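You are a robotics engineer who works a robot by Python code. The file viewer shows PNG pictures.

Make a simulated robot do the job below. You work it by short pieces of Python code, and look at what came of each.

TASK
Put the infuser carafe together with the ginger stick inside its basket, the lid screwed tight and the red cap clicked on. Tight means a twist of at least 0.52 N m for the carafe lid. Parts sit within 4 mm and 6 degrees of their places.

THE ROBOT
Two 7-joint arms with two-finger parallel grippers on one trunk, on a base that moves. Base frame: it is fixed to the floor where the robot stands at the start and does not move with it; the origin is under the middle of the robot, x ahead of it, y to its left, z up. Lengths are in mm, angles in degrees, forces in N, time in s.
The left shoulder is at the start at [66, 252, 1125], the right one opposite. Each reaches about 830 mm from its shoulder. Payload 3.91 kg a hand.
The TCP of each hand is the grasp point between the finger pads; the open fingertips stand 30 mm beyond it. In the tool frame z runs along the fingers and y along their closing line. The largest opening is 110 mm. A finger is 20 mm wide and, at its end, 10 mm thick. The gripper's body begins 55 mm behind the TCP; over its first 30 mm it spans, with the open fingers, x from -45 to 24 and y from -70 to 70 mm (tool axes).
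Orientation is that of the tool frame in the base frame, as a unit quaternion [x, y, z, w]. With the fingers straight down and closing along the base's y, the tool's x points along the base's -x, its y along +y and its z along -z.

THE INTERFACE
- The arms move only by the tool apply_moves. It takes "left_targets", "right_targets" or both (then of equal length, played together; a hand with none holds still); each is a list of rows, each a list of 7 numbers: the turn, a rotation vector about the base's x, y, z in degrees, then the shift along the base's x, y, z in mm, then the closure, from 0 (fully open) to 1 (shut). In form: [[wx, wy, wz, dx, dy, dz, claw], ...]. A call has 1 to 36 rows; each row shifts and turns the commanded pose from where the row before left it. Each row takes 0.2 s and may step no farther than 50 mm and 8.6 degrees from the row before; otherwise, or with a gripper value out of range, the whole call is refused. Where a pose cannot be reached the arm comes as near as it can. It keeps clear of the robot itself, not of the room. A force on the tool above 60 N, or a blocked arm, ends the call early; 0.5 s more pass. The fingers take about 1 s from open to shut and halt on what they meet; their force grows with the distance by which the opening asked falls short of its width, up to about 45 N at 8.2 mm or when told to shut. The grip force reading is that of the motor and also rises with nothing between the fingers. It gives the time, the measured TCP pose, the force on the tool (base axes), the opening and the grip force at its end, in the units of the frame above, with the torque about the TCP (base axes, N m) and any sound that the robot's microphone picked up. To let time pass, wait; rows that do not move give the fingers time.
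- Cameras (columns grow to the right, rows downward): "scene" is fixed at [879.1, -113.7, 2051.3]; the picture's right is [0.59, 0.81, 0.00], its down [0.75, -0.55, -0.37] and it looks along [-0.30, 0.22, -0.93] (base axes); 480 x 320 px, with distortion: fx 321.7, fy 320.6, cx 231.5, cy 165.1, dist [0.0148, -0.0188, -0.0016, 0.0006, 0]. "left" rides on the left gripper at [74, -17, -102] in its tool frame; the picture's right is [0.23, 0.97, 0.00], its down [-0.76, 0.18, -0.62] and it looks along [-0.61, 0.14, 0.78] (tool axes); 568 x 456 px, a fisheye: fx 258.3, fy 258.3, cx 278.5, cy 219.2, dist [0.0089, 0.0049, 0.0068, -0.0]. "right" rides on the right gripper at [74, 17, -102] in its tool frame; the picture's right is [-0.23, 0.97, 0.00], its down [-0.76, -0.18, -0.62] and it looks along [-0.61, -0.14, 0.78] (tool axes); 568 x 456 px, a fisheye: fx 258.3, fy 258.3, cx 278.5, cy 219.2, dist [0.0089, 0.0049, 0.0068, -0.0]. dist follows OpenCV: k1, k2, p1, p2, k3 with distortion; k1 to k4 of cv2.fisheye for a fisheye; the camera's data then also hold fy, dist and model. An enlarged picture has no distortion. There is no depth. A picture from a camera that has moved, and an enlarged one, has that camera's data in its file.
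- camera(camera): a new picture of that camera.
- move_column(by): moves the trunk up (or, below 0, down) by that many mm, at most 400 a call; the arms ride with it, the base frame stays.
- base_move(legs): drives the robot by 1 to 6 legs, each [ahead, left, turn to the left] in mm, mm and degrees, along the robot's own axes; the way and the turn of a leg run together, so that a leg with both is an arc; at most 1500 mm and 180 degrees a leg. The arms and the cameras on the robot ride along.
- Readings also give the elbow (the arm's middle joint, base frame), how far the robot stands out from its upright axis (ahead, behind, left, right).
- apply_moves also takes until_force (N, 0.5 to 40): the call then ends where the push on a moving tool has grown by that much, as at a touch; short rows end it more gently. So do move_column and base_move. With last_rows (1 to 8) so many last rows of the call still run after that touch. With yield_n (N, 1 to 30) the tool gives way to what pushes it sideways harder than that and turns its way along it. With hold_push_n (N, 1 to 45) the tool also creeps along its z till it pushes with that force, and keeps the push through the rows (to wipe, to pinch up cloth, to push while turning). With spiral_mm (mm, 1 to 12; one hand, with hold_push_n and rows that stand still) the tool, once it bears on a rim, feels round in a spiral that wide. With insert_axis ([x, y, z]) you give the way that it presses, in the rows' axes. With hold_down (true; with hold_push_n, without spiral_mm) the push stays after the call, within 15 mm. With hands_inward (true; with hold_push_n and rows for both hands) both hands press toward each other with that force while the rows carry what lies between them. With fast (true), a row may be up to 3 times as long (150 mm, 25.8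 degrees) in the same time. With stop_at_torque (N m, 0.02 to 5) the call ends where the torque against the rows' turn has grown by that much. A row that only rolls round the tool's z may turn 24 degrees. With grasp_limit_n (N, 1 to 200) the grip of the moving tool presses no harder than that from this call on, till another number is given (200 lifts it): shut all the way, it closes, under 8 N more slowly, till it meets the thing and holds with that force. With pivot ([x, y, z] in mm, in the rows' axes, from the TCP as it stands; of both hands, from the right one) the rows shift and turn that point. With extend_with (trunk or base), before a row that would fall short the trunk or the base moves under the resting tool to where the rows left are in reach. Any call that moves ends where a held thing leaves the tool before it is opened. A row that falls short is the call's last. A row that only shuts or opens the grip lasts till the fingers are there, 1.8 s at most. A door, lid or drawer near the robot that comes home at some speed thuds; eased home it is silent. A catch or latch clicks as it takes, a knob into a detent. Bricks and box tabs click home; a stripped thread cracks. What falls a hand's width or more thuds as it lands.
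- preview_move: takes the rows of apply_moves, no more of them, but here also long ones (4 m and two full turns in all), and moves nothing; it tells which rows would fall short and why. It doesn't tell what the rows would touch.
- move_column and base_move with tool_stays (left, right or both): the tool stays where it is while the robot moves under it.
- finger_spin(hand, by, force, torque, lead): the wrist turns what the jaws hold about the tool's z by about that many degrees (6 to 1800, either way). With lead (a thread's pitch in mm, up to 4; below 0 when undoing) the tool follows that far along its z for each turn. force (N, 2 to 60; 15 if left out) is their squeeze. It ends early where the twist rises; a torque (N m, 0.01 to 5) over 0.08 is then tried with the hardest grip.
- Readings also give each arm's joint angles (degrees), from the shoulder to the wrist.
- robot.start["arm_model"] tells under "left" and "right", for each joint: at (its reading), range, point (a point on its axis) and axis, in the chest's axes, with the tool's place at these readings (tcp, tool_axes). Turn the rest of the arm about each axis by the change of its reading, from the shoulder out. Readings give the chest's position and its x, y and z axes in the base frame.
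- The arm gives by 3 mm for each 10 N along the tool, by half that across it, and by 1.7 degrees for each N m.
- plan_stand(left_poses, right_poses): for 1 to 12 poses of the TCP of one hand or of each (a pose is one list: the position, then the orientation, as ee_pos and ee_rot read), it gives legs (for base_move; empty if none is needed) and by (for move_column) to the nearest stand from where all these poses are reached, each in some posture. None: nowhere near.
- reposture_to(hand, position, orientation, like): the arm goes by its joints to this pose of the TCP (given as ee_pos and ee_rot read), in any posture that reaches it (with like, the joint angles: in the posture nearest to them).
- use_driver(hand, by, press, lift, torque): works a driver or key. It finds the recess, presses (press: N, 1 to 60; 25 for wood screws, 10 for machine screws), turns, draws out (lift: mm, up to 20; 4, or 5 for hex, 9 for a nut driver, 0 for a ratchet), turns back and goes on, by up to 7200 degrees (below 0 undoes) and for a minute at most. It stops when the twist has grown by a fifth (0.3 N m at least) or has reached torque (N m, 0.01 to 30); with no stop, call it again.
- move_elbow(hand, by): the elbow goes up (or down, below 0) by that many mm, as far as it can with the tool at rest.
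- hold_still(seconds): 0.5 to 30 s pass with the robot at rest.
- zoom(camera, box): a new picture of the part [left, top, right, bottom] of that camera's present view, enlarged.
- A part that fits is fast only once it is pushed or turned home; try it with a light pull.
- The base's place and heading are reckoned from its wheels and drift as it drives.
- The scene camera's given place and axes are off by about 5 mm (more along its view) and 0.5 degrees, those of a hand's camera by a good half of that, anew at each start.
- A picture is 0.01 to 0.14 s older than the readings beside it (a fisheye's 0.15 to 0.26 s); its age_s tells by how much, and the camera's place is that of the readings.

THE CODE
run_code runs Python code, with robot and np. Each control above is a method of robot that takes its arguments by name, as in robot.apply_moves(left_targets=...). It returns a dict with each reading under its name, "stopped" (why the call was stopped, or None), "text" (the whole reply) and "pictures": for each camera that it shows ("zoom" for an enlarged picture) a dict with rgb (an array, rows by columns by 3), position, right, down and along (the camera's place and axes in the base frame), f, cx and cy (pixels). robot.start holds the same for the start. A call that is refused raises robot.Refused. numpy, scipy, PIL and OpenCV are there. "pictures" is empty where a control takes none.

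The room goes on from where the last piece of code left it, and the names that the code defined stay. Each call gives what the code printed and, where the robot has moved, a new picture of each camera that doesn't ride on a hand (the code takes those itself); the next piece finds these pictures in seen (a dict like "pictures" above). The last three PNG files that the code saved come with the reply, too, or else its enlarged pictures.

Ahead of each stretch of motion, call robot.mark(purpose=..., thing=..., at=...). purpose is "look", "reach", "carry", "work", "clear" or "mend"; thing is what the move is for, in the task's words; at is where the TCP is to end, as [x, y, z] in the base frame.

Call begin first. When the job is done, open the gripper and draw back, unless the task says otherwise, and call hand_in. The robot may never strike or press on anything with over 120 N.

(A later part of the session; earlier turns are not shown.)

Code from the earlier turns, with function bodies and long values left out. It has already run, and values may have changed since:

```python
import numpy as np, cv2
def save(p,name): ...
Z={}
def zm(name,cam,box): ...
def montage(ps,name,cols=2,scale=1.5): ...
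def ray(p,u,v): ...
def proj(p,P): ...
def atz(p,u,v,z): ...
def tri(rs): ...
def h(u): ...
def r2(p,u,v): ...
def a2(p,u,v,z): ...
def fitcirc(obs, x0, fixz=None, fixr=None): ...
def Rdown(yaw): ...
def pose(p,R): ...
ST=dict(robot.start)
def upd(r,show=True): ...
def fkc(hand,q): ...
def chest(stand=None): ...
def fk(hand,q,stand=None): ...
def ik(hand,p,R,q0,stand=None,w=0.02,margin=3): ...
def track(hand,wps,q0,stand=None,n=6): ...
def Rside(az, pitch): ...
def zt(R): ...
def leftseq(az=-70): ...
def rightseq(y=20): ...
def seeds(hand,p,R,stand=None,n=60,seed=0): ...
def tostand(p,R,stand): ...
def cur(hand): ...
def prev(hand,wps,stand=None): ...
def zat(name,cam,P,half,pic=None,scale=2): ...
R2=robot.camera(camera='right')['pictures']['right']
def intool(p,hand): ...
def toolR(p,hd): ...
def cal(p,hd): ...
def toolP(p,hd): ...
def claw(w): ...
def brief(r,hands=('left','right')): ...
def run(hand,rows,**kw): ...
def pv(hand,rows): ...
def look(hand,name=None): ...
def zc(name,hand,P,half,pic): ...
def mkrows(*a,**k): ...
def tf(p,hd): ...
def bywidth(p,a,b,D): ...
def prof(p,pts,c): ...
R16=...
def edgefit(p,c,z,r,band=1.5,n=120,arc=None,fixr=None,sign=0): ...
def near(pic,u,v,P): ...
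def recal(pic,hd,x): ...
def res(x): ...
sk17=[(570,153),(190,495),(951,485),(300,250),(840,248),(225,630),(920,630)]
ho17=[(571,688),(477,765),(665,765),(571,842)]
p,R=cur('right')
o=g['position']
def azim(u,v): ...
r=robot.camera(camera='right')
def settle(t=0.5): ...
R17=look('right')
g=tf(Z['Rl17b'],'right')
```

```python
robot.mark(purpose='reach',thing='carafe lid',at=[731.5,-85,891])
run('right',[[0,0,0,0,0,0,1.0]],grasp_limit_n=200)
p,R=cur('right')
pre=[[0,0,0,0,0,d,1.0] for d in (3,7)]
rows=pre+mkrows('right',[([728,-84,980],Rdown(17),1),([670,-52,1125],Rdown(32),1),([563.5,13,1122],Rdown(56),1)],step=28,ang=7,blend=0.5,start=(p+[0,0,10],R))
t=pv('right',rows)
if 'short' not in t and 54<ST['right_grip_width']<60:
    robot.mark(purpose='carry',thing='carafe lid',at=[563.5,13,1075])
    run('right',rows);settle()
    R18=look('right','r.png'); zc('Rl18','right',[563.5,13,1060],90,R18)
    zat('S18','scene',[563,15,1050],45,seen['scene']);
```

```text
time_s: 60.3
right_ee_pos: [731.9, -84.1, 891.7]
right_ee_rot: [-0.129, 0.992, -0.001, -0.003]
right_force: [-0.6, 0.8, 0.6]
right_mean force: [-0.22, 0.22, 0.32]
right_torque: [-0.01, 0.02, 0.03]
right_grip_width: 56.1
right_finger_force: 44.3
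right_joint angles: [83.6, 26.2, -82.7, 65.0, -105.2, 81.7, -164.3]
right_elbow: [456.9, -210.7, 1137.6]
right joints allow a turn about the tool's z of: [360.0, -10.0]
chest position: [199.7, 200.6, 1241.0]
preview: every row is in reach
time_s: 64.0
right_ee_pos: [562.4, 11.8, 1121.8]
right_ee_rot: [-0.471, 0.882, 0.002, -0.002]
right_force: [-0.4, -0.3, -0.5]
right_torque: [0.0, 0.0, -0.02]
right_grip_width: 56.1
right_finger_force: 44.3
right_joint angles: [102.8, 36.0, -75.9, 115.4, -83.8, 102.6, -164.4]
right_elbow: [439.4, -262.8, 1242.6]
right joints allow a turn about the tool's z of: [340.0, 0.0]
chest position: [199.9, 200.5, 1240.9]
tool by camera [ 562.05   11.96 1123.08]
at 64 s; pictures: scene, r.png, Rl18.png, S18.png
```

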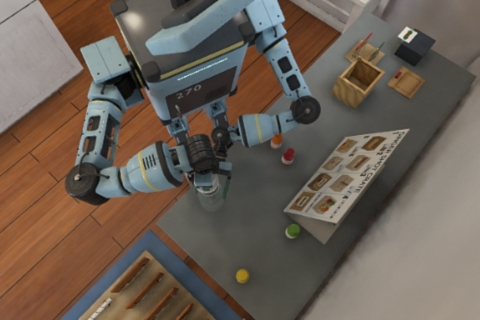

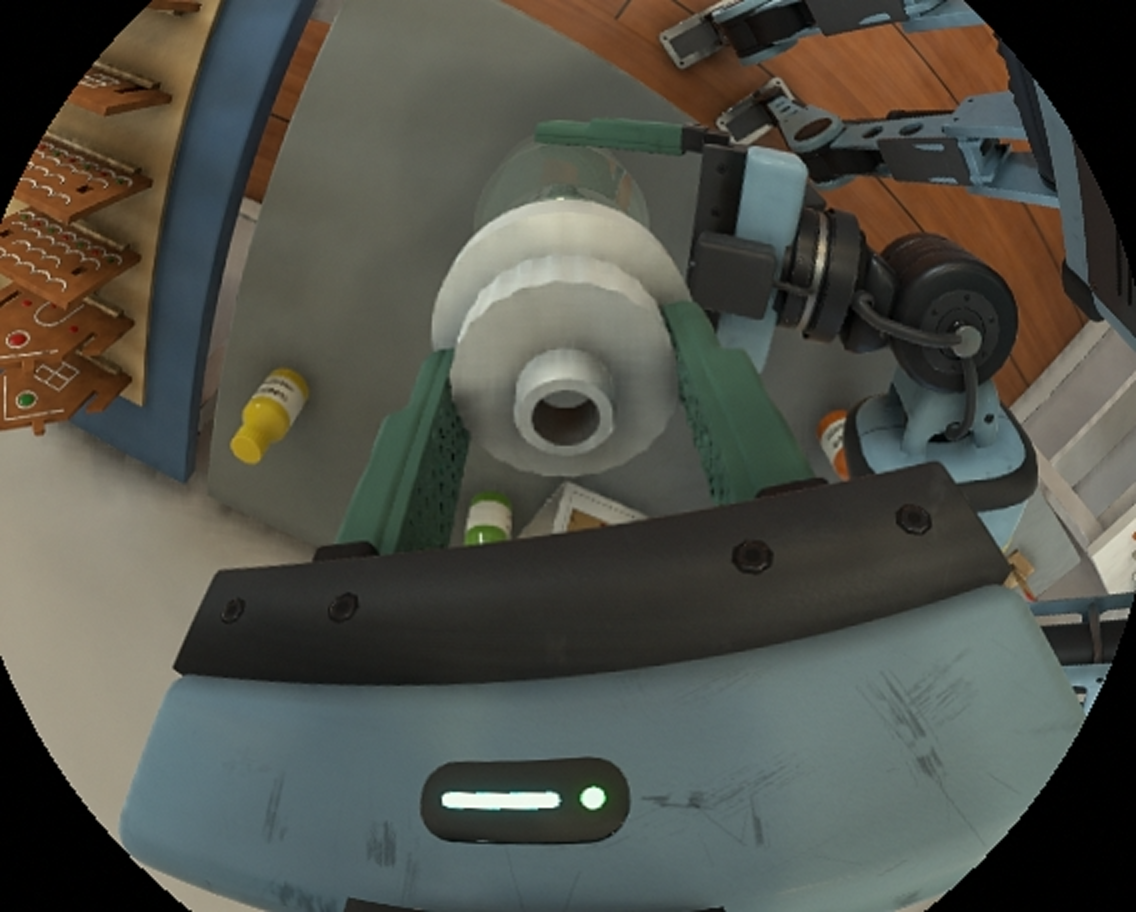

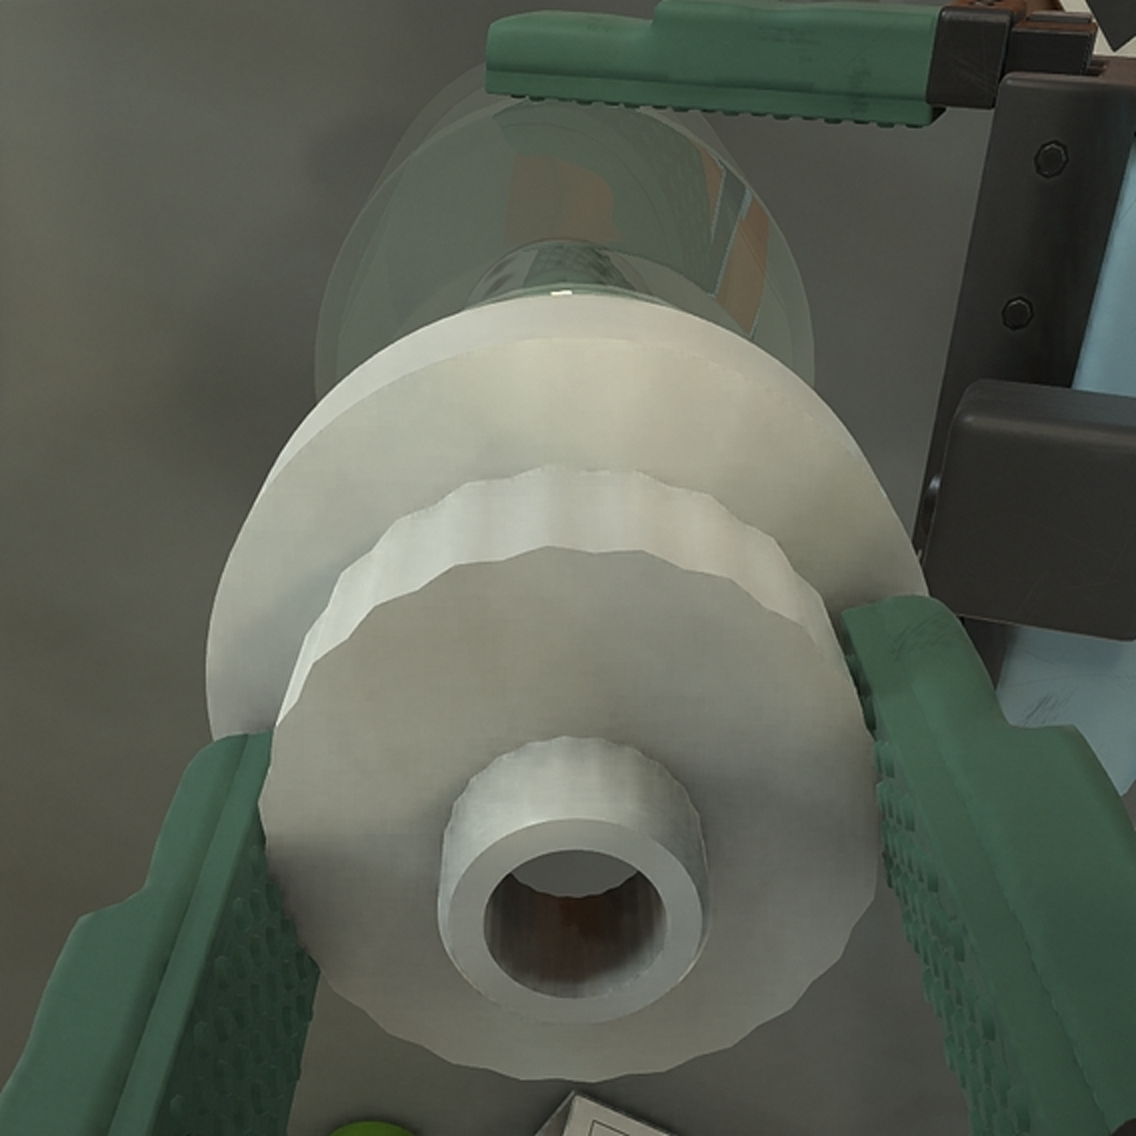

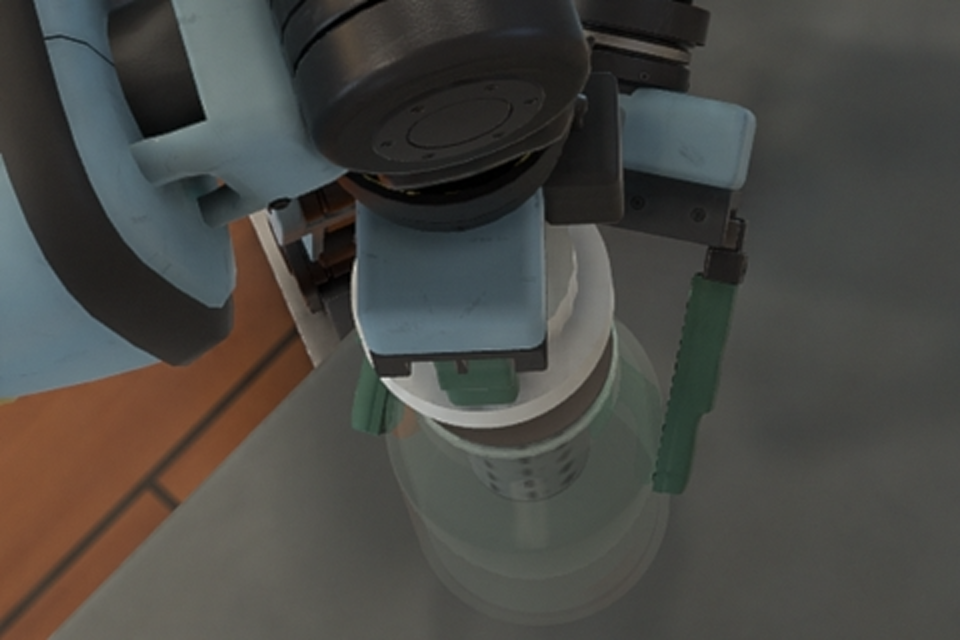

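```python
g=Z['Rl18'];tp=toolP(zm('tmp','right',[100,100,200,200]),'right');print('tool',tp)
gt=tf(g,'right')
print('in hand: hole',edgefit(gt,[0,0],0.5,8.0,band=2)); print('bottom',edgefit(gt,[0,0],54,38.8,band=2,arc=(-45,60),fixr=38.8))
bo18=[(562,294),(450,312),(680,313),(350,372),(780,372),(285,448)]
for z in (53,54.5): print('bottom',z,fitcirc([(gt,bo18)],[0,0,z,38.8],fixz=z,fixr=38.8))
sh=[(315,365),(815,360),(335,265),(795,265),(380,190),(750,192)]
print('shoulder',fitcirc([(g,sh)],[563,13,960,46],fixz=960))
bb=[(565,238),(510,255),(620,254),(478,288),(652,285)]
print('basket foot',fitcirc([(g,bb)],[563,13,922,21],fixz=922,fixr=21),fitcirc([(g,bb)],[563,13,922,21],fixz=922)[0])
print('thread edge',a2(g,562,284,1017))
print('lid bottom',fitcirc([(g,bo18)],[563,13,1068,38.8],fixz=tp[2]-54,fixr=38.8)[0], 'cam',g['position'])
zat('S18','scene',[563,15,1040],27,seen['scene']);
print('flange scene before',fitcirc([(Z['S13'],[(380,315),(617,312),(498,198),(500,423)])],[565,19,1032,33],fixz=1032))
```

```text
tool [ 562.05   11.96 1123.08]
in hand: hole (array([-0.22, -0.36,  7.98]), 115, 0.041083415237366694)
bottom (array([-0.11, -0.12, 38.8 ]), 120, 0.0333302437334666)
bottom 53 (array([-0.04, -0.49, 53.  , 38.8 ]), array([ 0.2,  0.4,  0.1, -0. , -0.4, -0.4]))
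bottom 54.5 (array([-0.31, -0.6 , 54.5 , 38.8 ]), array([ 0.1,  0.3,  0.1, -0. , -0.4, -0.3]))
shoulder (array([562.52,  13.54, 960.  ,  44.76]), array([-0.1,  0.1, -0. , -0. ,  0.2, -0.2]))
basket foot (array([563.49,  15.39, 922.  ,  21.  ]), array([-0.1, -0. , -0.1,  0.1,  0.2])) [563.92  15.8  922.    21.48]
thread edge [ 541.11   -8.04 1017.  ]
lid bottom [ 562.44   11.83 1069.08   38.8 ] cam [ 512.32  -38.18 1219.19]
flange scene before (array([ 566.87,   19.83, 1032.  ,   33.31]), array([ 0.1,  0.1, -0.1, -0.1]))
at 64 s; pictures: S18.png
```

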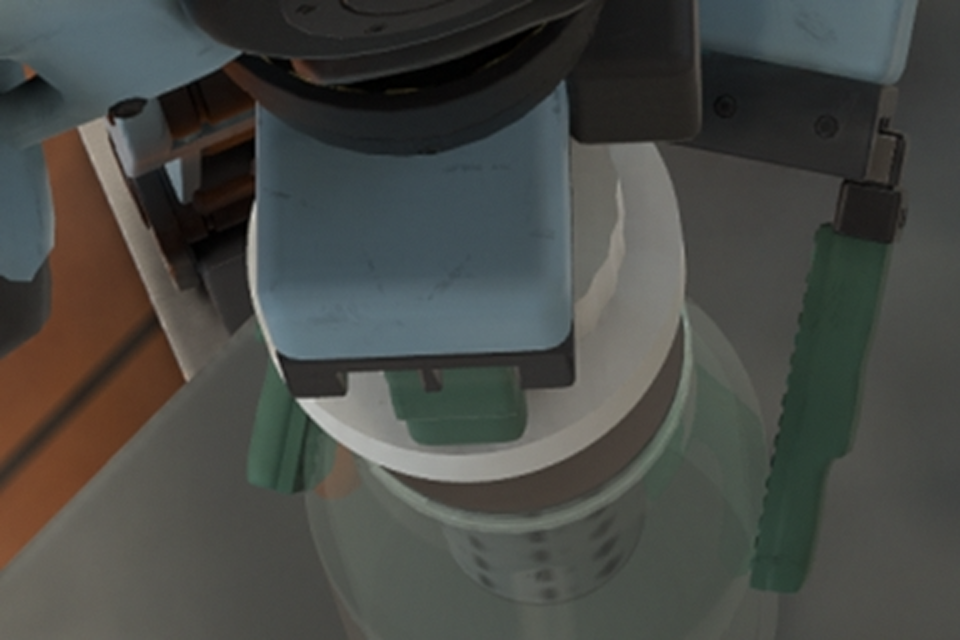

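```python
g=Z['S18']
f_=fitcirc([(g,[(505,513),(420,492),(600,485),(660,420),(684,340)])],[566,20,1032,33.2],fixz=1032,fixr=33.2);print('flange',f_)
print(edgefit(g,f_[0][:2],1032,33.2,band=1.2,arc=(-65,50),fixr=33.2))
l_=fitcirc([(g,[(478,482),(370,458),(580,453),(650,378),(310,412)])],[566,20,1069,38.8],fixz=1069,fixr=39);print('lid bottom',l_)
print(edgefit(g,l_[0][:2],1069,39,band=1.2,arc=(-80,30),fixr=39))
l2=fitcirc([(g,[(247,265),(686,255),(655,145),(465,453)])],[566,20,1086,38.8],fixz=1086.5);print('skirt edge',l2)
```

```text
flange (array([ 566.94,   19.41, 1032.  ,   33.2 ]), array([ 0.2, -0.2,  0.1, -0.3,  0.1]))
(array([567.57,  19.25,  33.2 ]), 89, 0.097088037621468)
lid bottom (array([ 563.97,   16.84, 1069.  ,   39.  ]), array([ 0.3, -0.1,  0.5, -0.8, -0.4]))
(array([563.99,  16.54,  39.  ]), 120, 0.06695513014778243)
skirt edge (array([ 564.48,   16.7 , 1086.5 ,   38.94]), array([ 0.1,  0.5, -0.4, -0.2]))
at 64 s; pictures: none, as the robot has not moved
```

```python
p,R=cur('right')
rows=mkrows('right',[(p+[2.7,2.8,-14],R,1),(p+[2.7,2.8,-32],R,1)],step=11)
robot.mark(purpose='carry',thing='carafe lid',at=[565,14.7,1077])
run('right',rows+[[0,0,0,0,0,0,1.0]])
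R19=look('right'); zc('Rl19','right',[564,14,1010],90,R19)
zat('S19','scene',[563,15,1040],27,seen['scene']);
```

```text
time_s: 65.7
right_ee_pos: [565.6, 15.2, 1090.1]
right_ee_rot: [-0.47, 0.882, 0.001, -0.002]
right_force: [-0.1, 0.6, -1.5]
right_torque: [0.01, 0.03, 0.01]
right_grip_width: 56.1
right_finger_force: 44.7
right_joint angles: [99.6, 35.9, -78.0, 115.7, -88.0, 100.1, -164.7]
right_elbow: [441.9, -259.8, 1225.7]
right joints allow a turn about the tool's z of: [330.0, 0.0]
chest position: [199.8, 200.5, 1240.9]
tool by camera [ 565.79   15.26 1088.7 ]
at 66 s; pictures: scene, Rl19.png, S19.png
```

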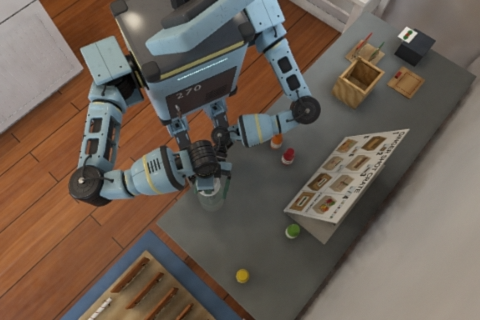

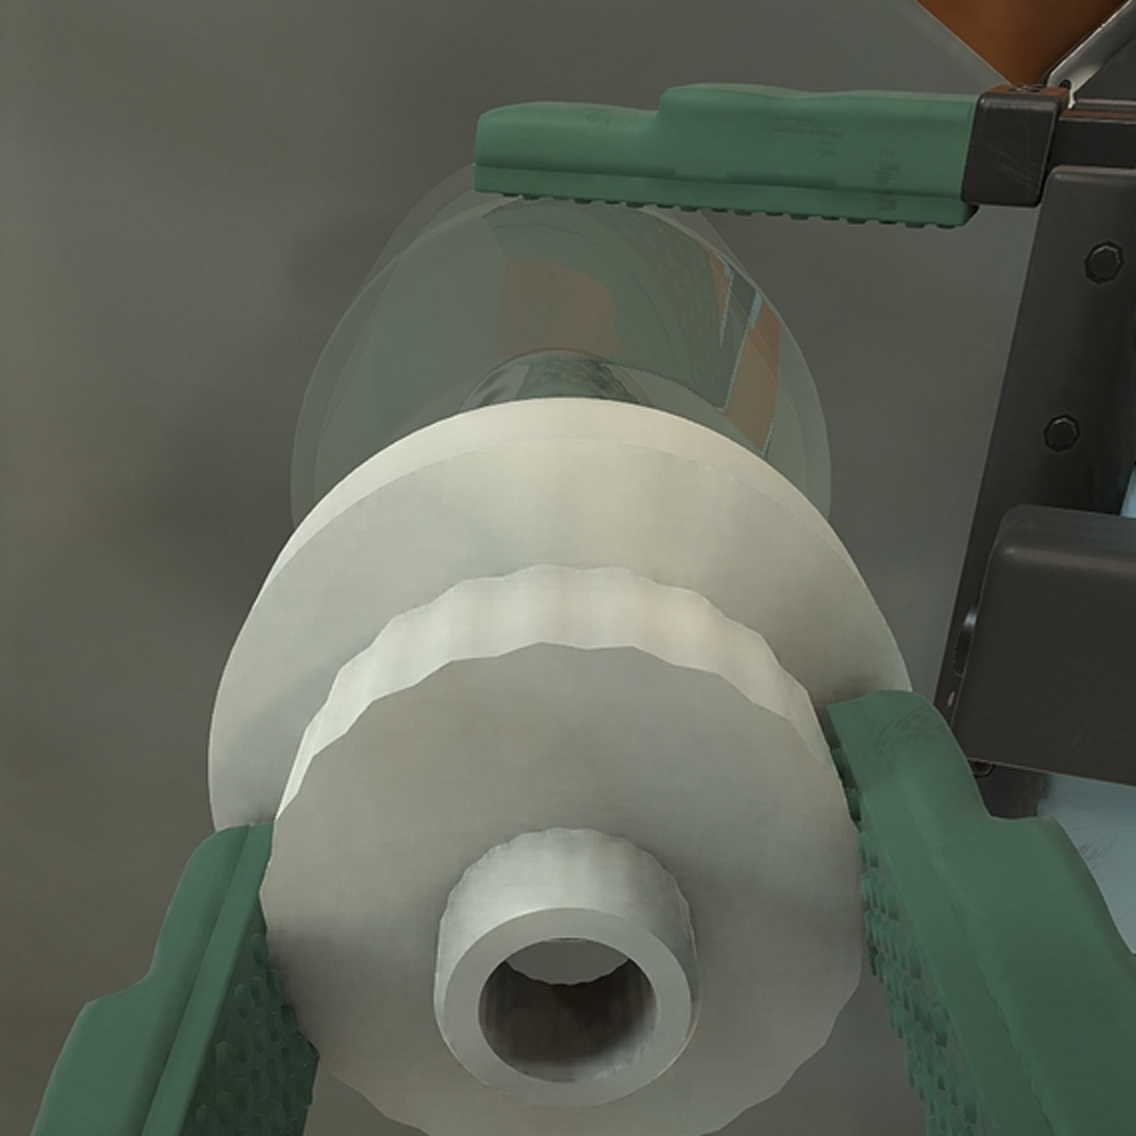

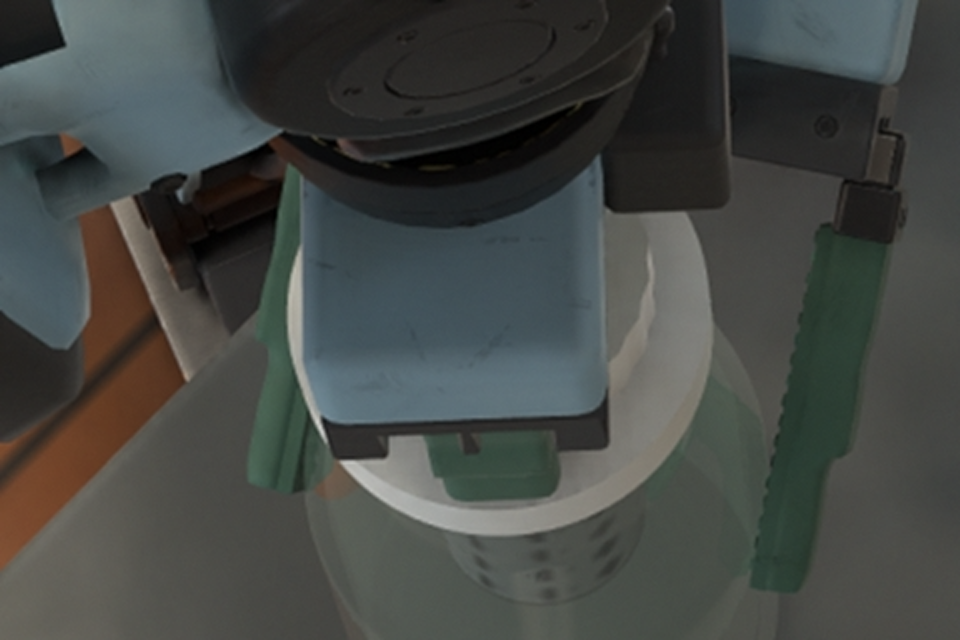

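```python
g=Z['S19']
l_=fitcirc([(g,[(510,535),(400,511),(610,506),(680,432),(345,468)])],[566,20,1036,38.8],fixz=1036.5,fixr=39);print('lid bottom',l_)
e_=edgefit(g,l_[0][:2],1036.5,39,band=1.2,arc=(-80,30),fixr=39);print(e_)
d=np.array([567.2,19.4])-e_[0][:2];print('scene offset',d)
g=Z['Rl19'];tp=toolP(zm('tmp','right',[100,100,200,200]),'right')
print('shoulder',fitcirc([(g,[(290,485),(831,480),(313,375),(808,375),(365,290),(757,292)])],[563,13,960,46],fixz=960)[0],tp)
if np.linalg.norm(d)<1.5:
    robot.mark(purpose='carry',thing='carafe lid',at=[565.5,15,1077])
    r=run('right',[[0,0,0,float(d[0]*0.6),float(d[1]*0.6),-1.5,1.0]]+[[0,0,0,0,0,-1.5,1.0]]*16,until_force=5)
    print(ST['left_force'],ST['left_torque'])
    zat('S20','scene',[563,15,1040],27,seen['scene']);
```

```text
lid bottom (array([ 566.6 ,   19.26, 1036.5 ,   39.  ]), array([ 0.1, -0.1,  0.4, -0.5, -0.2]))
(array([566.77,  19.33,  39.  ]), 120, 0.060410151806312484)
scene offset [0.43 0.07]
shoulder [561.85  12.81 960.    43.49] [ 565.79   15.26 1088.7 ]
time_s: 68.6
right_ee_pos: [565.4, 15.9, 1076.4]
right_ee_rot: [-0.47, 0.882, 0.002, -0.003]
right_force: [-1.2, 0.5, 0.9]
right_torque: [-0.02, 0.05, -0.01]
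right_grip_width: 56.1
right_finger_force: 45.2
right_joint angles: [98.2, 36.0, -78.9, 115.9, -89.6, 99.2, -164.8]
right_elbow: [439.2, -260.2, 1218.1]
right joints allow a turn about the tool's z of: [330.0, 0.0]
chest position: [199.6, 200.7, 1240.9]
stopped in row 12 (right hand): the force on the tool changed by as much as was asked; the commanded pose now lies on the row's line, as far along as the tool got
[2.1, -0.7, 1.1] [0.0, -0.05, -0.03]
at 69 s; pictures: scene, S20.png
```

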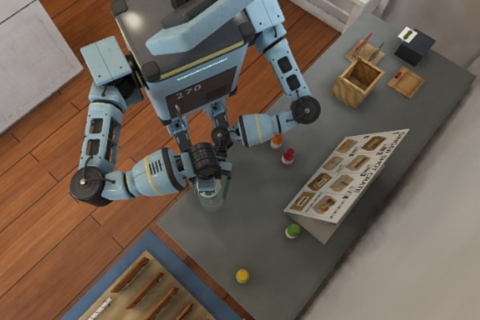

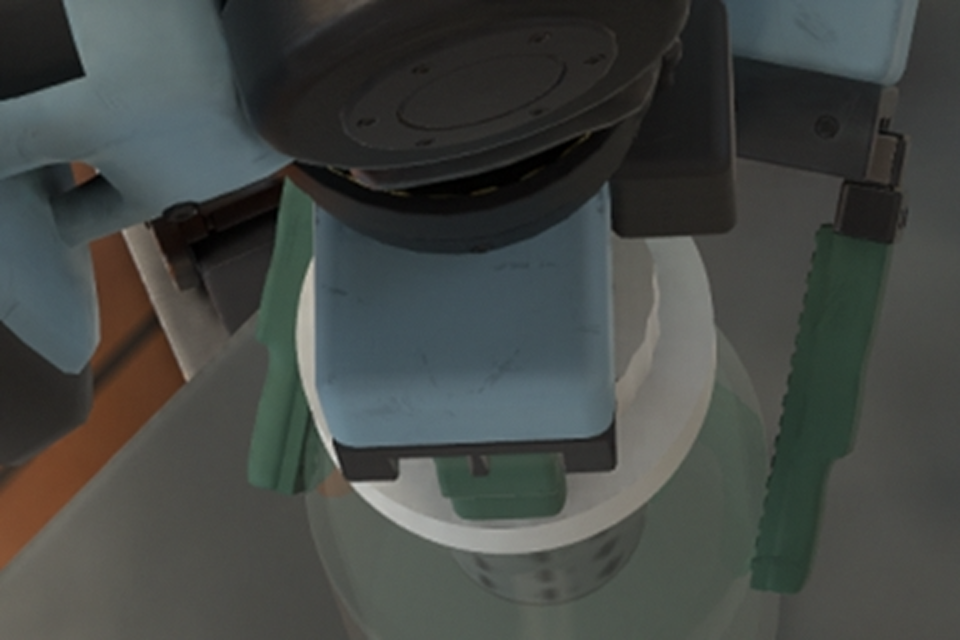

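```python
rows=[[0,0,-a,0,0,0,1.0] for a in [6,10]+[14]*15+[10,8]+[5]*16]
print(sum(r_[2] for r_ in rows),len(rows));t=pv('right',rows)
if 'short' not in t:
    robot.mark(purpose='work',thing='carafe lid',at=[565.4,15.5,1072])
    r=robot.apply_moves(right_targets=rows,hold_push_n=6,stop_at_torque=0.25);upd(r,False);brief(r)
    R21=look('right','r.png')
    zat('S21','scene',[563,15,1040],27,seen['scene']);
```

```text
-324 35
preview: every row is in reach
time_s: 75.9
left_ee_pos: [554.8, 27.2, 946.1]
left_ee_rot: [0.334, 0.749, -0.236, 0.522]
left_force: [1.5, -0.1, -0.1]
left_torque: [0.02, -0.02, -0.09]
left_grip_width: 93.0
left_finger_force: 40.7
left_joint angles: [76.8, 10.7, -108.6, 112.4, -15.6, -66.9, 92.6]
left_elbow: [550.4, 438.8, 1079.9]
right_ee_pos: [564.7, 16.3, 1073.9]
right_ee_rot: [0.72, -0.694, -0.003, 0.003]
right_force: [-1.7, 1.0, 4.2]
right_torque: [-0.03, 0.08, 0.05]
right_grip_width: 56.1
right_finger_force: 45.0
right_joint angles: [92.1, 34.8, -72.3, 115.9, -93.0, 104.2, 159.0]
right_elbow: [441.2, -256.4, 1187.8]
right joints allow a turn about the tool's z of: [10.0, -330.0]
chest position: [199.5, 200.8, 1240.9]
tool by camera [ 565.7    14.81 1072.89]
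at 76 s; pictures: scene, r.png, S21.png
```

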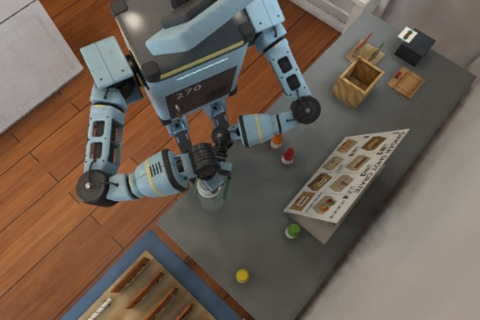

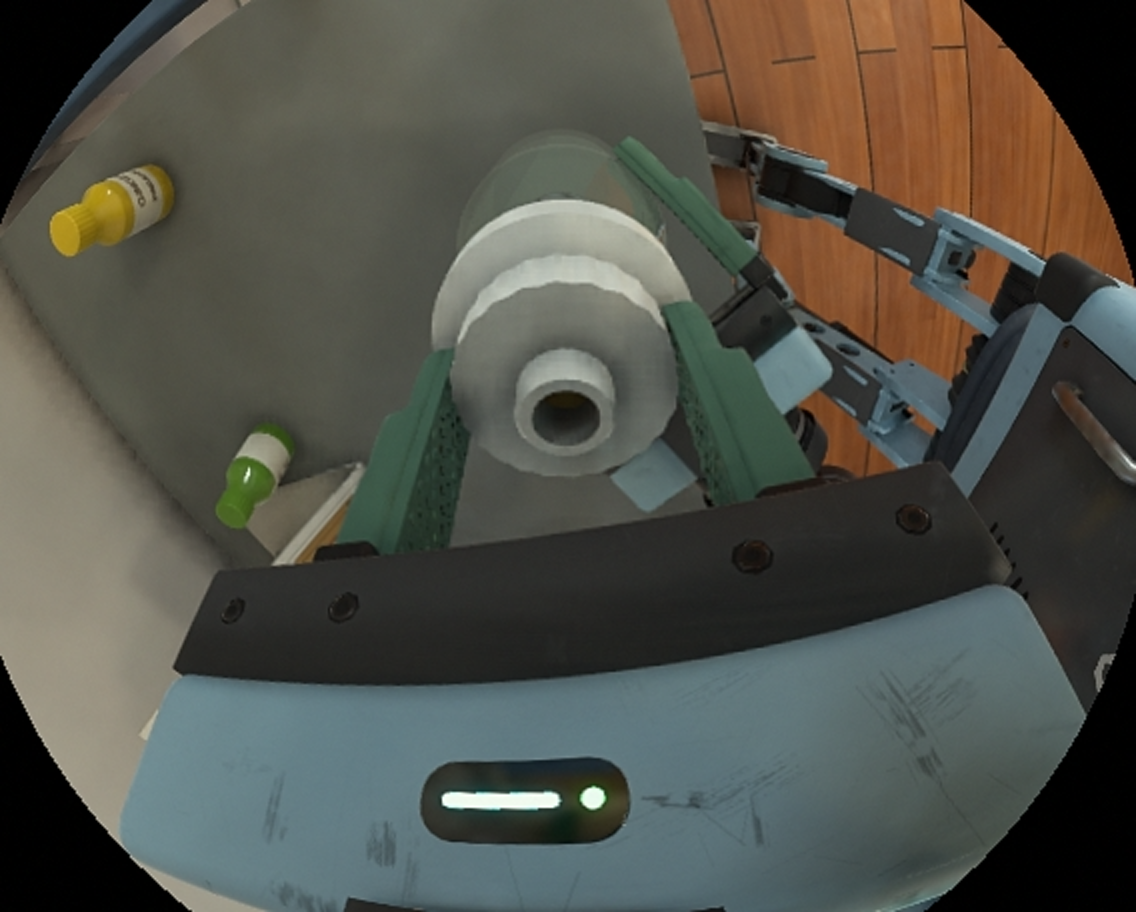

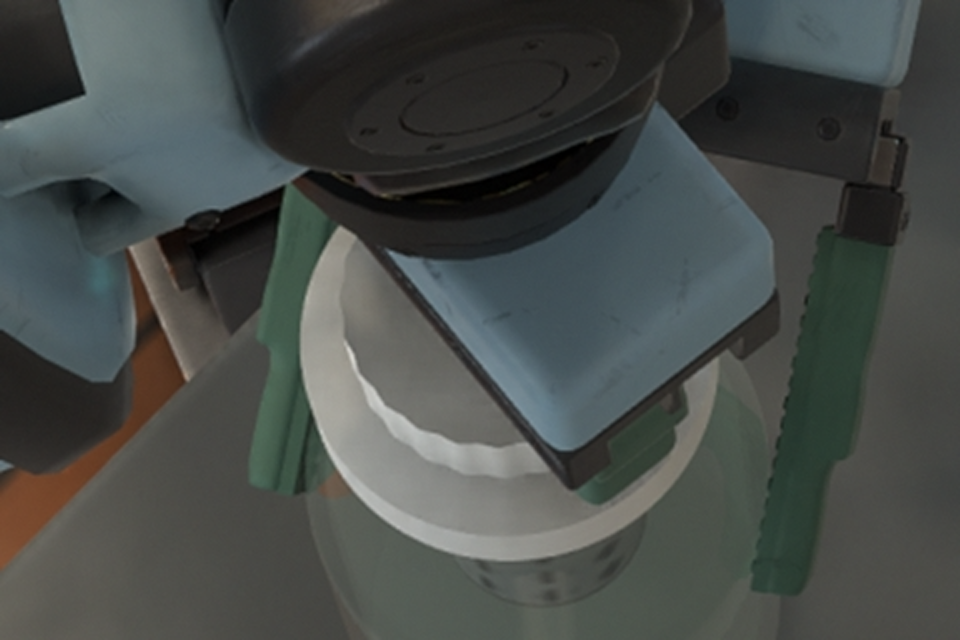

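```python
robot.mark(purpose='work',thing='carafe lid',at=[565,15.5,1072])
rows=[[0,0,0,0,0,0,claw(68)]]+[[0,0,12,-0.3,0.2,1.8,claw(68)]]+[[0,0,24,0,0,0,claw(68)]]*8+[[0,0,12,0,0,0,claw(68)]]+[[0,0,0,0,0,0,claw(68)],[0,0,0,0,0,0,1.0]]
r=run('right',rows)
if r['stopped'] is None and 54<ST['right_grip_width']<60:
    rows=[[0,0,-a,0,0,0,1.0] for a in [4]+[5.5]*35]
    r=robot.apply_moves(right_targets=rows,hold_push_n=6,stop_at_torque=0.25);upd(r,False);brief(r)
    zat('S22','scene',[563,15,1040],27,seen['scene']);
```

```text
time_s: 79.7
right_ee_pos: [565.7, 15.1, 1072.1]
right_ee_rot: [0.436, 0.9, -0.001, 0.001]
right_force: [-0.8, 0.3, 2.9]
right_mean force: [-0.41, 0.01, 1.54]
right_torque: [-0.01, -0.02, -0.01]
right_grip_width: 56.7
right_finger_force: 45.0
right_joint angles: [96.0, 35.7, -77.1, 116.4, -91.5, 100.5, -56.6]
right_elbow: [442.0, -262.4, 1207.3]
right joints allow a turn about the tool's z of: [230.0, -110.0]
chest position: [199.3, 200.8, 1241.3]
time_s: 87.4
left_ee_pos: [554.7, 27.7, 945.8]
left_ee_rot: [0.333, 0.748, -0.235, 0.523]
left_force: [0.8, 0.9, -0.6]
left_torque: [-0.06, -0.05, -0.03]
left_grip_width: 93.0
left_finger_force: 40.7
left_joint angles: [76.6, 10.8, -108.7, 112.3, -16.0, -67.0, 92.8]
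left_elbow: [550.7, 439.0, 1078.8]
right_ee_pos: [565.0, 15.0, 1070.7]
right_ee_rot: [0.828, -0.561, -0.003, -0.002]
right_force: [-2.1, 0.2, 4.4]
right_torque: [-0.01, 0.1, 0.08]
right_grip_width: 56.7
right_finger_force: 44.9
right_joint angles: [91.4, 34.9, -72.2, 116.1, -93.5, 103.9, 139.2]
right_elbow: [439.6, -259.1, 1189.8]
right joints allow a turn about the tool's z of: [30.0, -310.0]
chest position: [199.3, 200.8, 1241.3]
at 87 s; pictures: scene, S22.png
```

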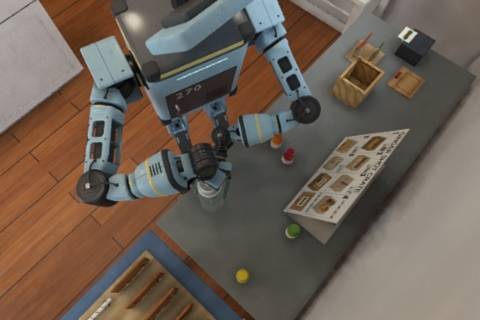

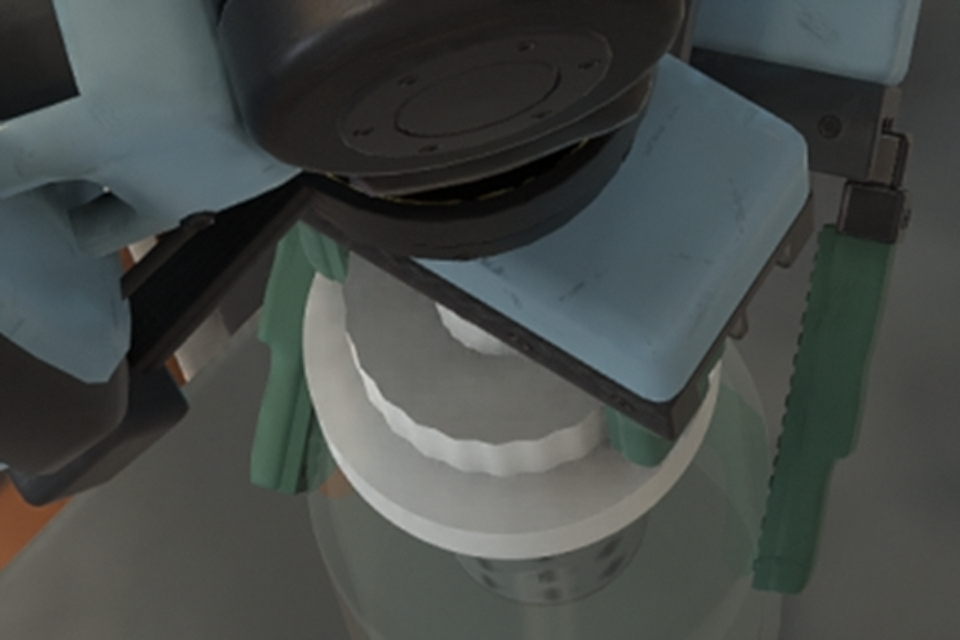

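```python
R22=look('right','r.png'); zc('Rl22','right',[565,15,1010],90,R22)
gt=tf(Z['Rl22'],'right')
for z in (-1,0.5,2): print('hole',z,edgefit(gt,[-0.7*(z-0.5),0],z,8.0,band=2))
for z in (52.5,54,55.5): print('bottom',z,edgefit(gt,[0,0],z,38.8,band=1.5,arc=(-45,60)))
for z in (35,36.5,38): print('skirt',z,edgefit(gt,[-0.5*(z-36.5),0],z,38.8,band=1.5,arc=(-70,70)))
for q in ([102.8,36.0,-75.9,115.4,-83.8,102.6,-164.4],[99.6,35.9,-78.0,115.7,-88.0,100.1,-164.7],[98.2,36.0,-78.9,115.9,-89.6,99.2,-164.8],[92.1,34.8,-72.3,115.9,-93.0,104.2,159.0],[96.0,35.7,-77.1,116.4,-91.5,100.5,-56.6],ST['right_joint angles']): print(fk('right',q)[0])
```

```text
tool by camera [ 563.12   15.59 1070.77]
hole -1 (array([-0.02, -0.08,  7.82]), 119, 0.03531708050854654)
hole 0.5 (array([-1.12, -0.3 ,  7.95]), 120, 0.030971310116534756)
hole 2 (array([-2.23, -0.51,  8.07]), 116, 0.03654277056949251)
bottom 52.5 (array([ 0.07, -0.01, 38.6 ]), 120, 0.01913979727434878)
bottom 54 (array([-0.7 , -0.18, 39.04]), 120, 0.02295767954906225)
bottom 55.5 (array([-1.32, -0.31, 39.38]), 120, 0.02513659408257496)
skirt 35 (array([ 0.19,  0.04, 38.51]), 113, 0.052486827276439385)
skirt 36.5 (array([-0.54, -0.14, 38.91]), 115, 0.040712583565294835)
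skirt 38 (array([-1.36, -0.29, 39.37]), 114, 0.03486652487382358)
[ 561.9    12.2  1123.07]
[ 565.51   14.98 1090.92]
[ 565.22   15.03 1076.91]
[ 565.71   14.99 1073.81]
[ 564.77   15.59 1072.73]
[ 565.06   15.5  1069.88]
at 87 s; pictures: r.png, Rl22.png
```

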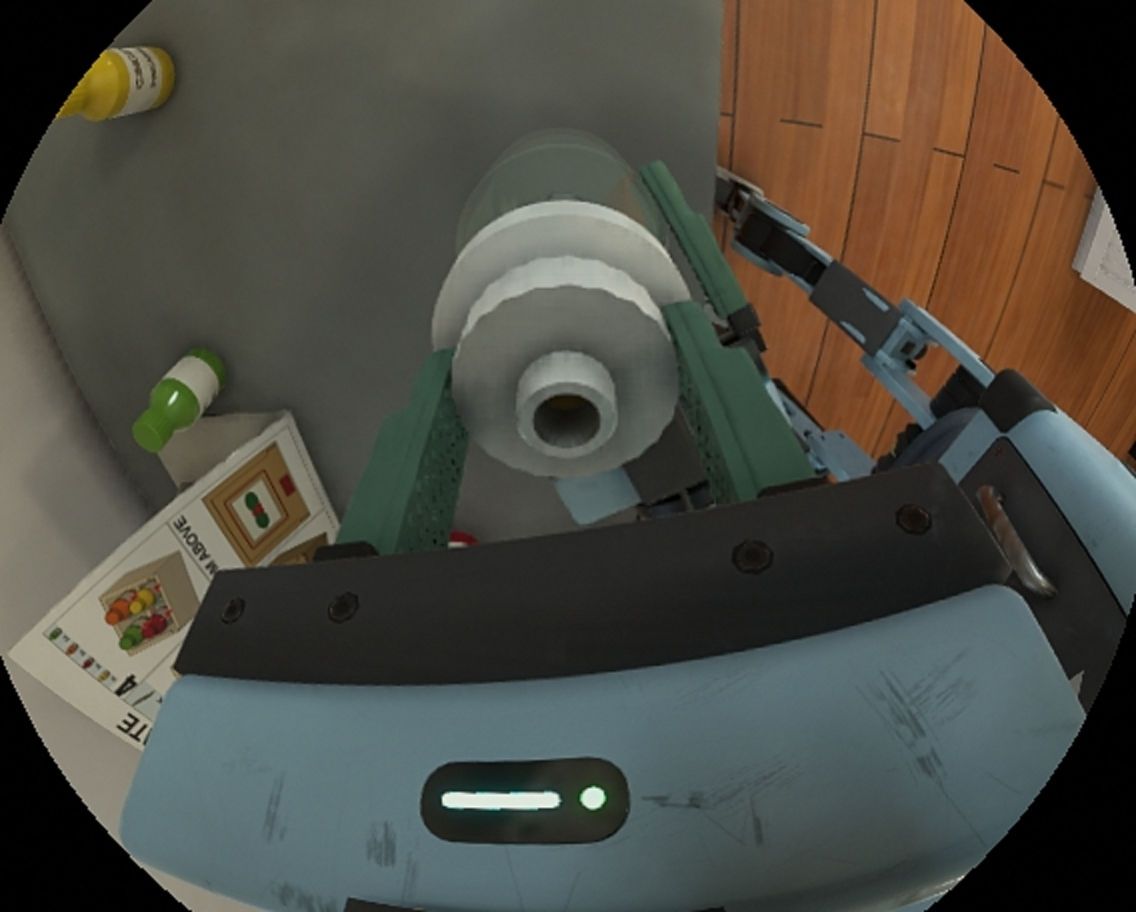

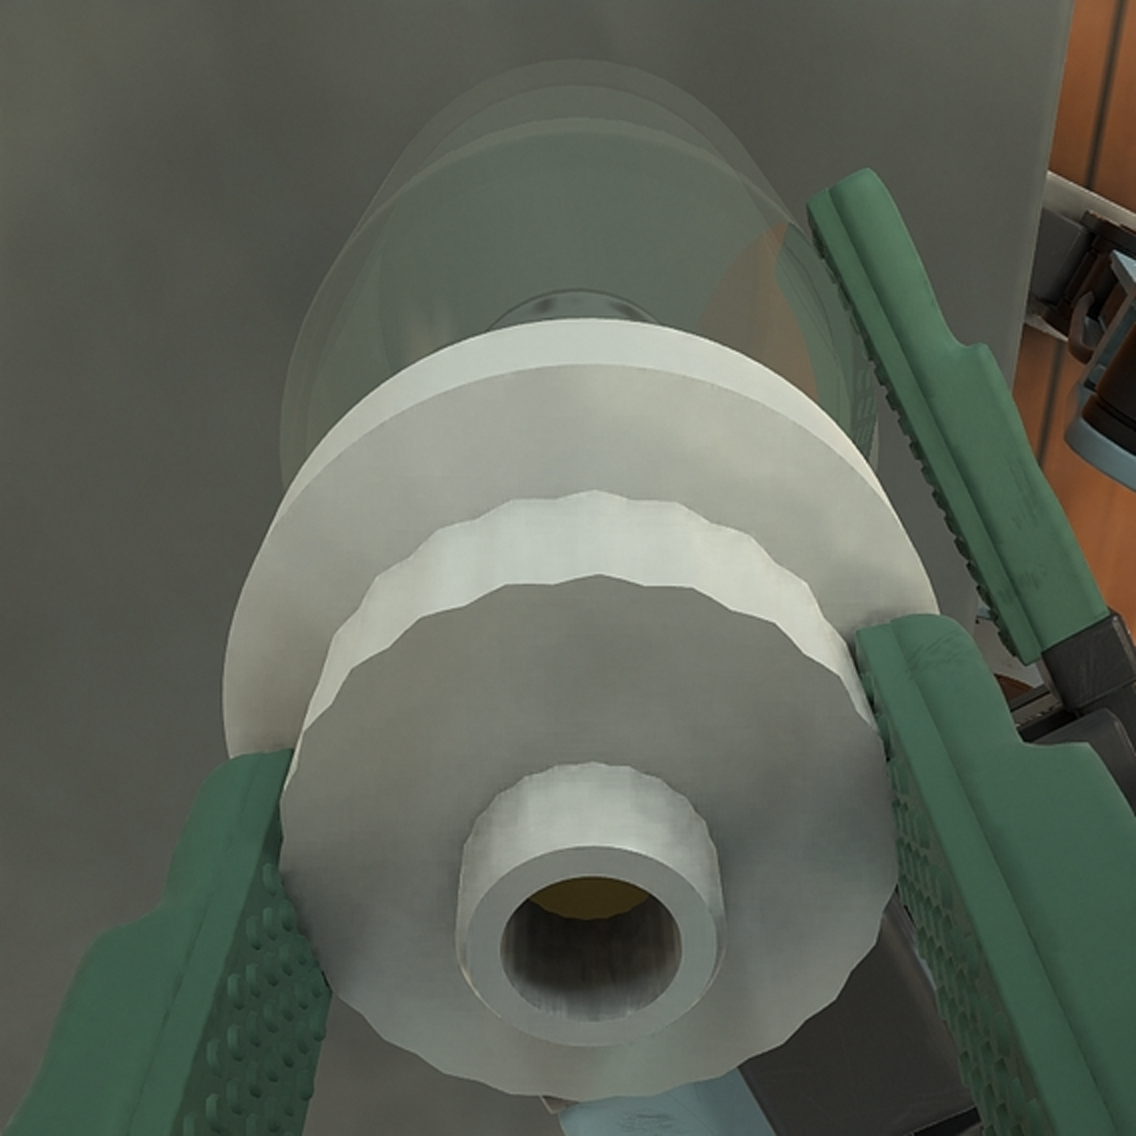

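```python
robot.mark(purpose='work',thing='carafe lid',at=[565,15.5,1069])
r=robot.apply_moves(right_targets=[[0,0,-5,0,0,0,1.0]]*5,hold_push_n=6,stop_at_torque=0.25);upd(r,False);brief(r)
if r['stopped'] is None and ST['right_torque'][2]<0.2:
    rows=[[0,0,0,0,0,0,claw(68)]]+[[0,0,12,-0.3,0,2.2,claw(68)]]+[[0,0,24,0,0,0,claw(68)]]*8+[[0,0,12,0,0,0,claw(68)]]+[[0,0,0,0,0,0,claw(68)],[0,0,0,0,0,0,1.0]]
    r=run('right',rows)
    if r['stopped'] is None and 54<ST['right_grip_width']<60:
        rows=[[0,0,-a,0,0,0,1.0] for a in [4]+[5]*35]
        r=robot.apply_moves(right_targets=rows,hold_push_n=6,stop_at_torque=0.25);upd(r,False);brief(r)
zat('S23','scene',[563,15,1040],27,seen['scene']);
```

```text
time_s: 88.8
left_ee_pos: [554.7, 27.6, 945.9]
left_ee_rot: [0.334, 0.748, -0.235, 0.523]
left_force: [1.3, 1.6, 0.4]
left_torque: [-0.04, -0.07, -0.02]
left_grip_width: 93.0
left_finger_force: 40.2
left_joint angles: [76.6, 10.7, -108.7, 112.2, -15.9, -66.9, 92.8]
left_elbow: [550.7, 439.0, 1078.8]
right_ee_pos: [565.1, 14.9, 1070.5]
right_ee_rot: [-0.686, 0.728, 0.004, 0.001]
right_force: [-3.3, -0.1, 7.0]
right_torque: [-0.01, 0.05, 0.08]
right_grip_width: 56.7
right_finger_force: 45.0
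right_joint angles: [90.7, 34.9, -71.4, 116.2, -93.9, 104.4, 164.3]
right_elbow: [439.0, -258.4, 1184.4]
right joints allow a turn about the tool's z of: [10.0, -330.0]
chest position: [198.0, 200.4, 1241.8]
Traceback (most recent call last):
  File "code58", line 5, in <module>
    r=run('right',rows)
  File "code18", line 40, in run
    r=robot.apply_moves(**{hand+'_targets':rows},**kw);upd(r,False);GR[hand]=rows[-1][6];brief(r,(hand,));return r
Refused: row 2 steps farther than a row can; nothing moved
at 89 s; pictures: scene
```

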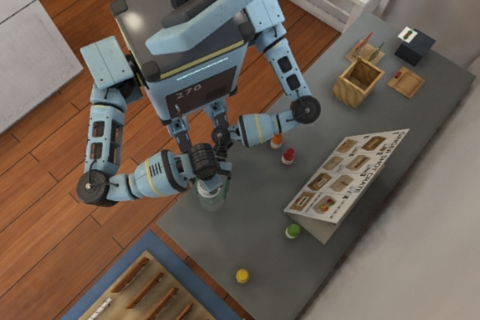

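```python
robot.mark(purpose='work',thing='carafe lid',at=[565,15.5,1069])
rows=[[0,0,0,0,0,0,claw(68)]]+[[0,0,8,-0.6,0,2.5,claw(68)]]+[[0,0,24,0,0,0,claw(68)]]*8+[[0,0,16,0,0,0,claw(68)]]+[[0,0,0,0,0,0,claw(68)],[0,0,0,0,0,0,1.0]]
r=run('right',rows)
if r['stopped'] is None and 54<ST['right_grip_width']<60:
    rows=[[0,0,-a,0,0,0,1.0] for a in [4]+[5]*35]
    r=robot.apply_moves(right_targets=rows,hold_push_n=6,stop_at_torque=0.25);upd(r,False);brief(r)
zat('S23','scene',[563,15,1040],27,seen['scene']);
```

```text
time_s: 92.6
right_ee_pos: [565.0, 14.7, 1070.4]
right_ee_rot: [0.479, 0.878, 0.0, 0.0]
right_force: [-0.2, 0.6, -0.5]
right_mean force: [0.1, 0.28, 0.07]
right_torque: [0.0, -0.04, 0.01]
right_grip_width: 56.8
right_finger_force: 44.5
right_joint angles: [95.4, 35.9, -77.2, 116.3, -91.8, 100.2, -51.4]
right_elbow: [437.0, -261.0, 1206.9]
right joints allow a turn about the tool's z of: [220.0, -120.0]
chest position: [199.4, 201.3, 1242.6]
time_s: 99.6
left_ee_pos: [554.6, 27.5, 945.8]
left_ee_rot: [0.332, 0.749, -0.234, 0.523]
left_force: [-1.5, -0.1, 0.1]
left_torque: [-0.01, 0.01, 0.33]
left_grip_width: 93.0
left_finger_force: 41.2
left_joint angles: [76.3, 10.6, -108.7, 112.1, -16.0, -67.4, 92.8]
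left_elbow: [549.8, 436.6, 1081.2]
right_ee_pos: [565.4, 16.2, 1068.3]
right_ee_rot: [0.964, -0.265, -0.002, 0.0]
right_force: [0.5, -0.1, -0.6]
right_torque: [0.02, 0.02, -0.35]
right_grip_width: 56.8
right_finger_force: 45.0
right_joint angles: [91.7, 35.0, -73.1, 116.3, -93.7, 103.3, 101.9]
right_elbow: [438.9, -258.6, 1193.2]
right joints allow a turn about the tool's z of: [70.0, -270.0]
chest position: [199.6, 201.2, 1242.5]
stopped in row 33 (right hand): the torque grew by the amount asked; the commanded pose is now the measured one
at 100 s; pictures: scene, S23.png
```

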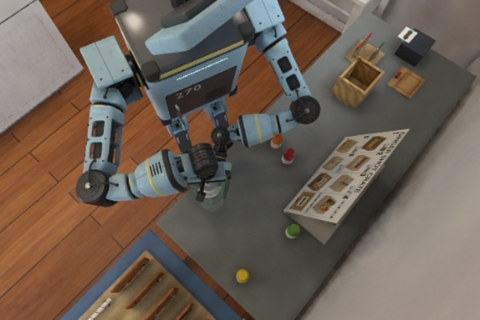

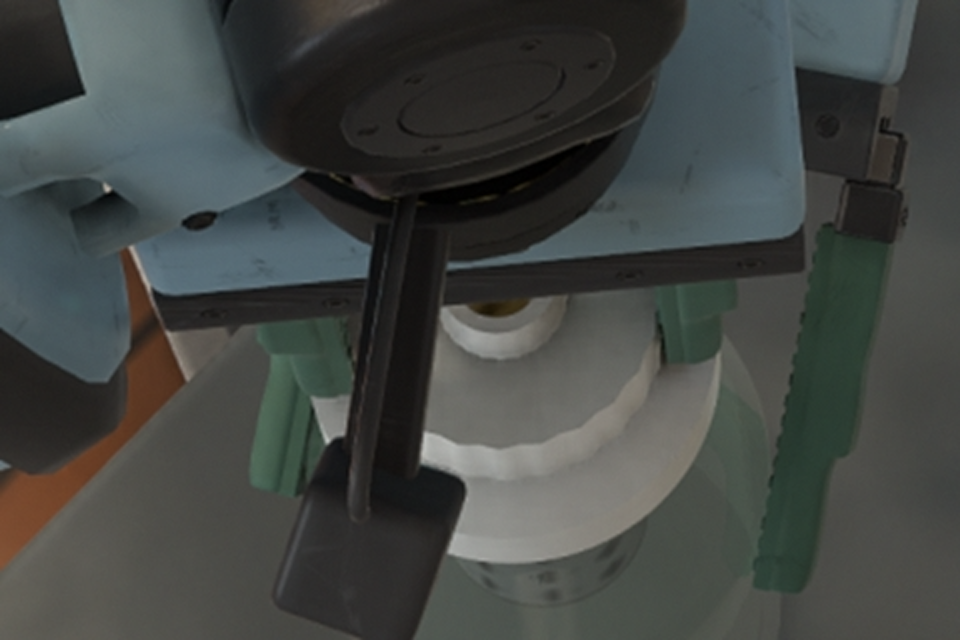

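```python
robot.mark(purpose='work',thing='carafe lid',at=[565,15.5,1068])
def yawof(hand):
    x=cur(hand)[1].as_matrix()[:,0];return np.degrees(np.arctan2(-x[1],-x[0]))
tq=-0.35
for i in range(14):
    a=2.0 if tq<0.3 else 1.2
    r=upd(robot.apply_moves(right_targets=[[0,0,-a/2,0,0,(-0.5 if i==0 else 0),1.0],[0,0,-a/2,0,0,0,1.0]]),False)
    tq=(ST['right_torque'][2]-ST['left_torque'][2])/2
    extra=[l for l in r['text'].split('\n') if 'sound' in l or 'stopped' in l or 'heard' in l]
    print(i,round(yawof('right'),1),ST['right_joint angles'][6],ST['right_torque'],ST['left_torque'],ST['right_force'],ST['right_grip_width'],extra)
    if tq>=0.68 or extra: break
```

```text
0 148.4 102.9 [0.01, 0.01, 0.23] [-0.13, -0.05, -0.15] [0.1, -1.3, 4.6] 56.8 []
1 146.8 104.6 [-0.01, -0.05, 0.43] [0.07, 0.06, -0.27] [-0.5, -0.7, 2.8] 56.8 []
2 145.7 105.8 [0.01, -0.01, 0.47] [-0.03, 0.04, -0.4] [-0.1, -1.3, -0.1] 56.8 []
3 144.5 107.0 [-0.02, -0.03, 0.53] [-0.02, 0.05, -0.42] [0.6, -0.1, 0.5] 56.8 []
4 143.3 108.1 [0.03, 0.01, 0.52] [0.0, 0.06, -0.43] [0.4, -0.6, 0.2] 56.8 []
5 142.2 109.2 [0.02, 0.02, 0.62] [0.0, 0.05, -0.47] [0.0, -0.9, -0.1] 56.8 []
6 141.1 110.2 [0.01, -0.01, 0.61] [-0.01, 0.07, -0.62] [0.2, -0.6, 2.5] 56.8 []
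7 140.1 111.2 [-0.08, -0.03, 0.67] [0.04, 0.04, -0.57] [-1.8, 0.9, 2.7] 56.8 []
8 138.9 112.5 [0.02, -0.02, 0.75] [-0.03, -0.01, -0.59] [0.6, -0.7, 0.1] 56.8 []
9 137.5 113.8 [-0.01, -0.01, 0.76] [0.04, 0.03, -0.71] [0.4, -0.5, -0.6] 56.8 []
at 106 s; pictures: scene
```

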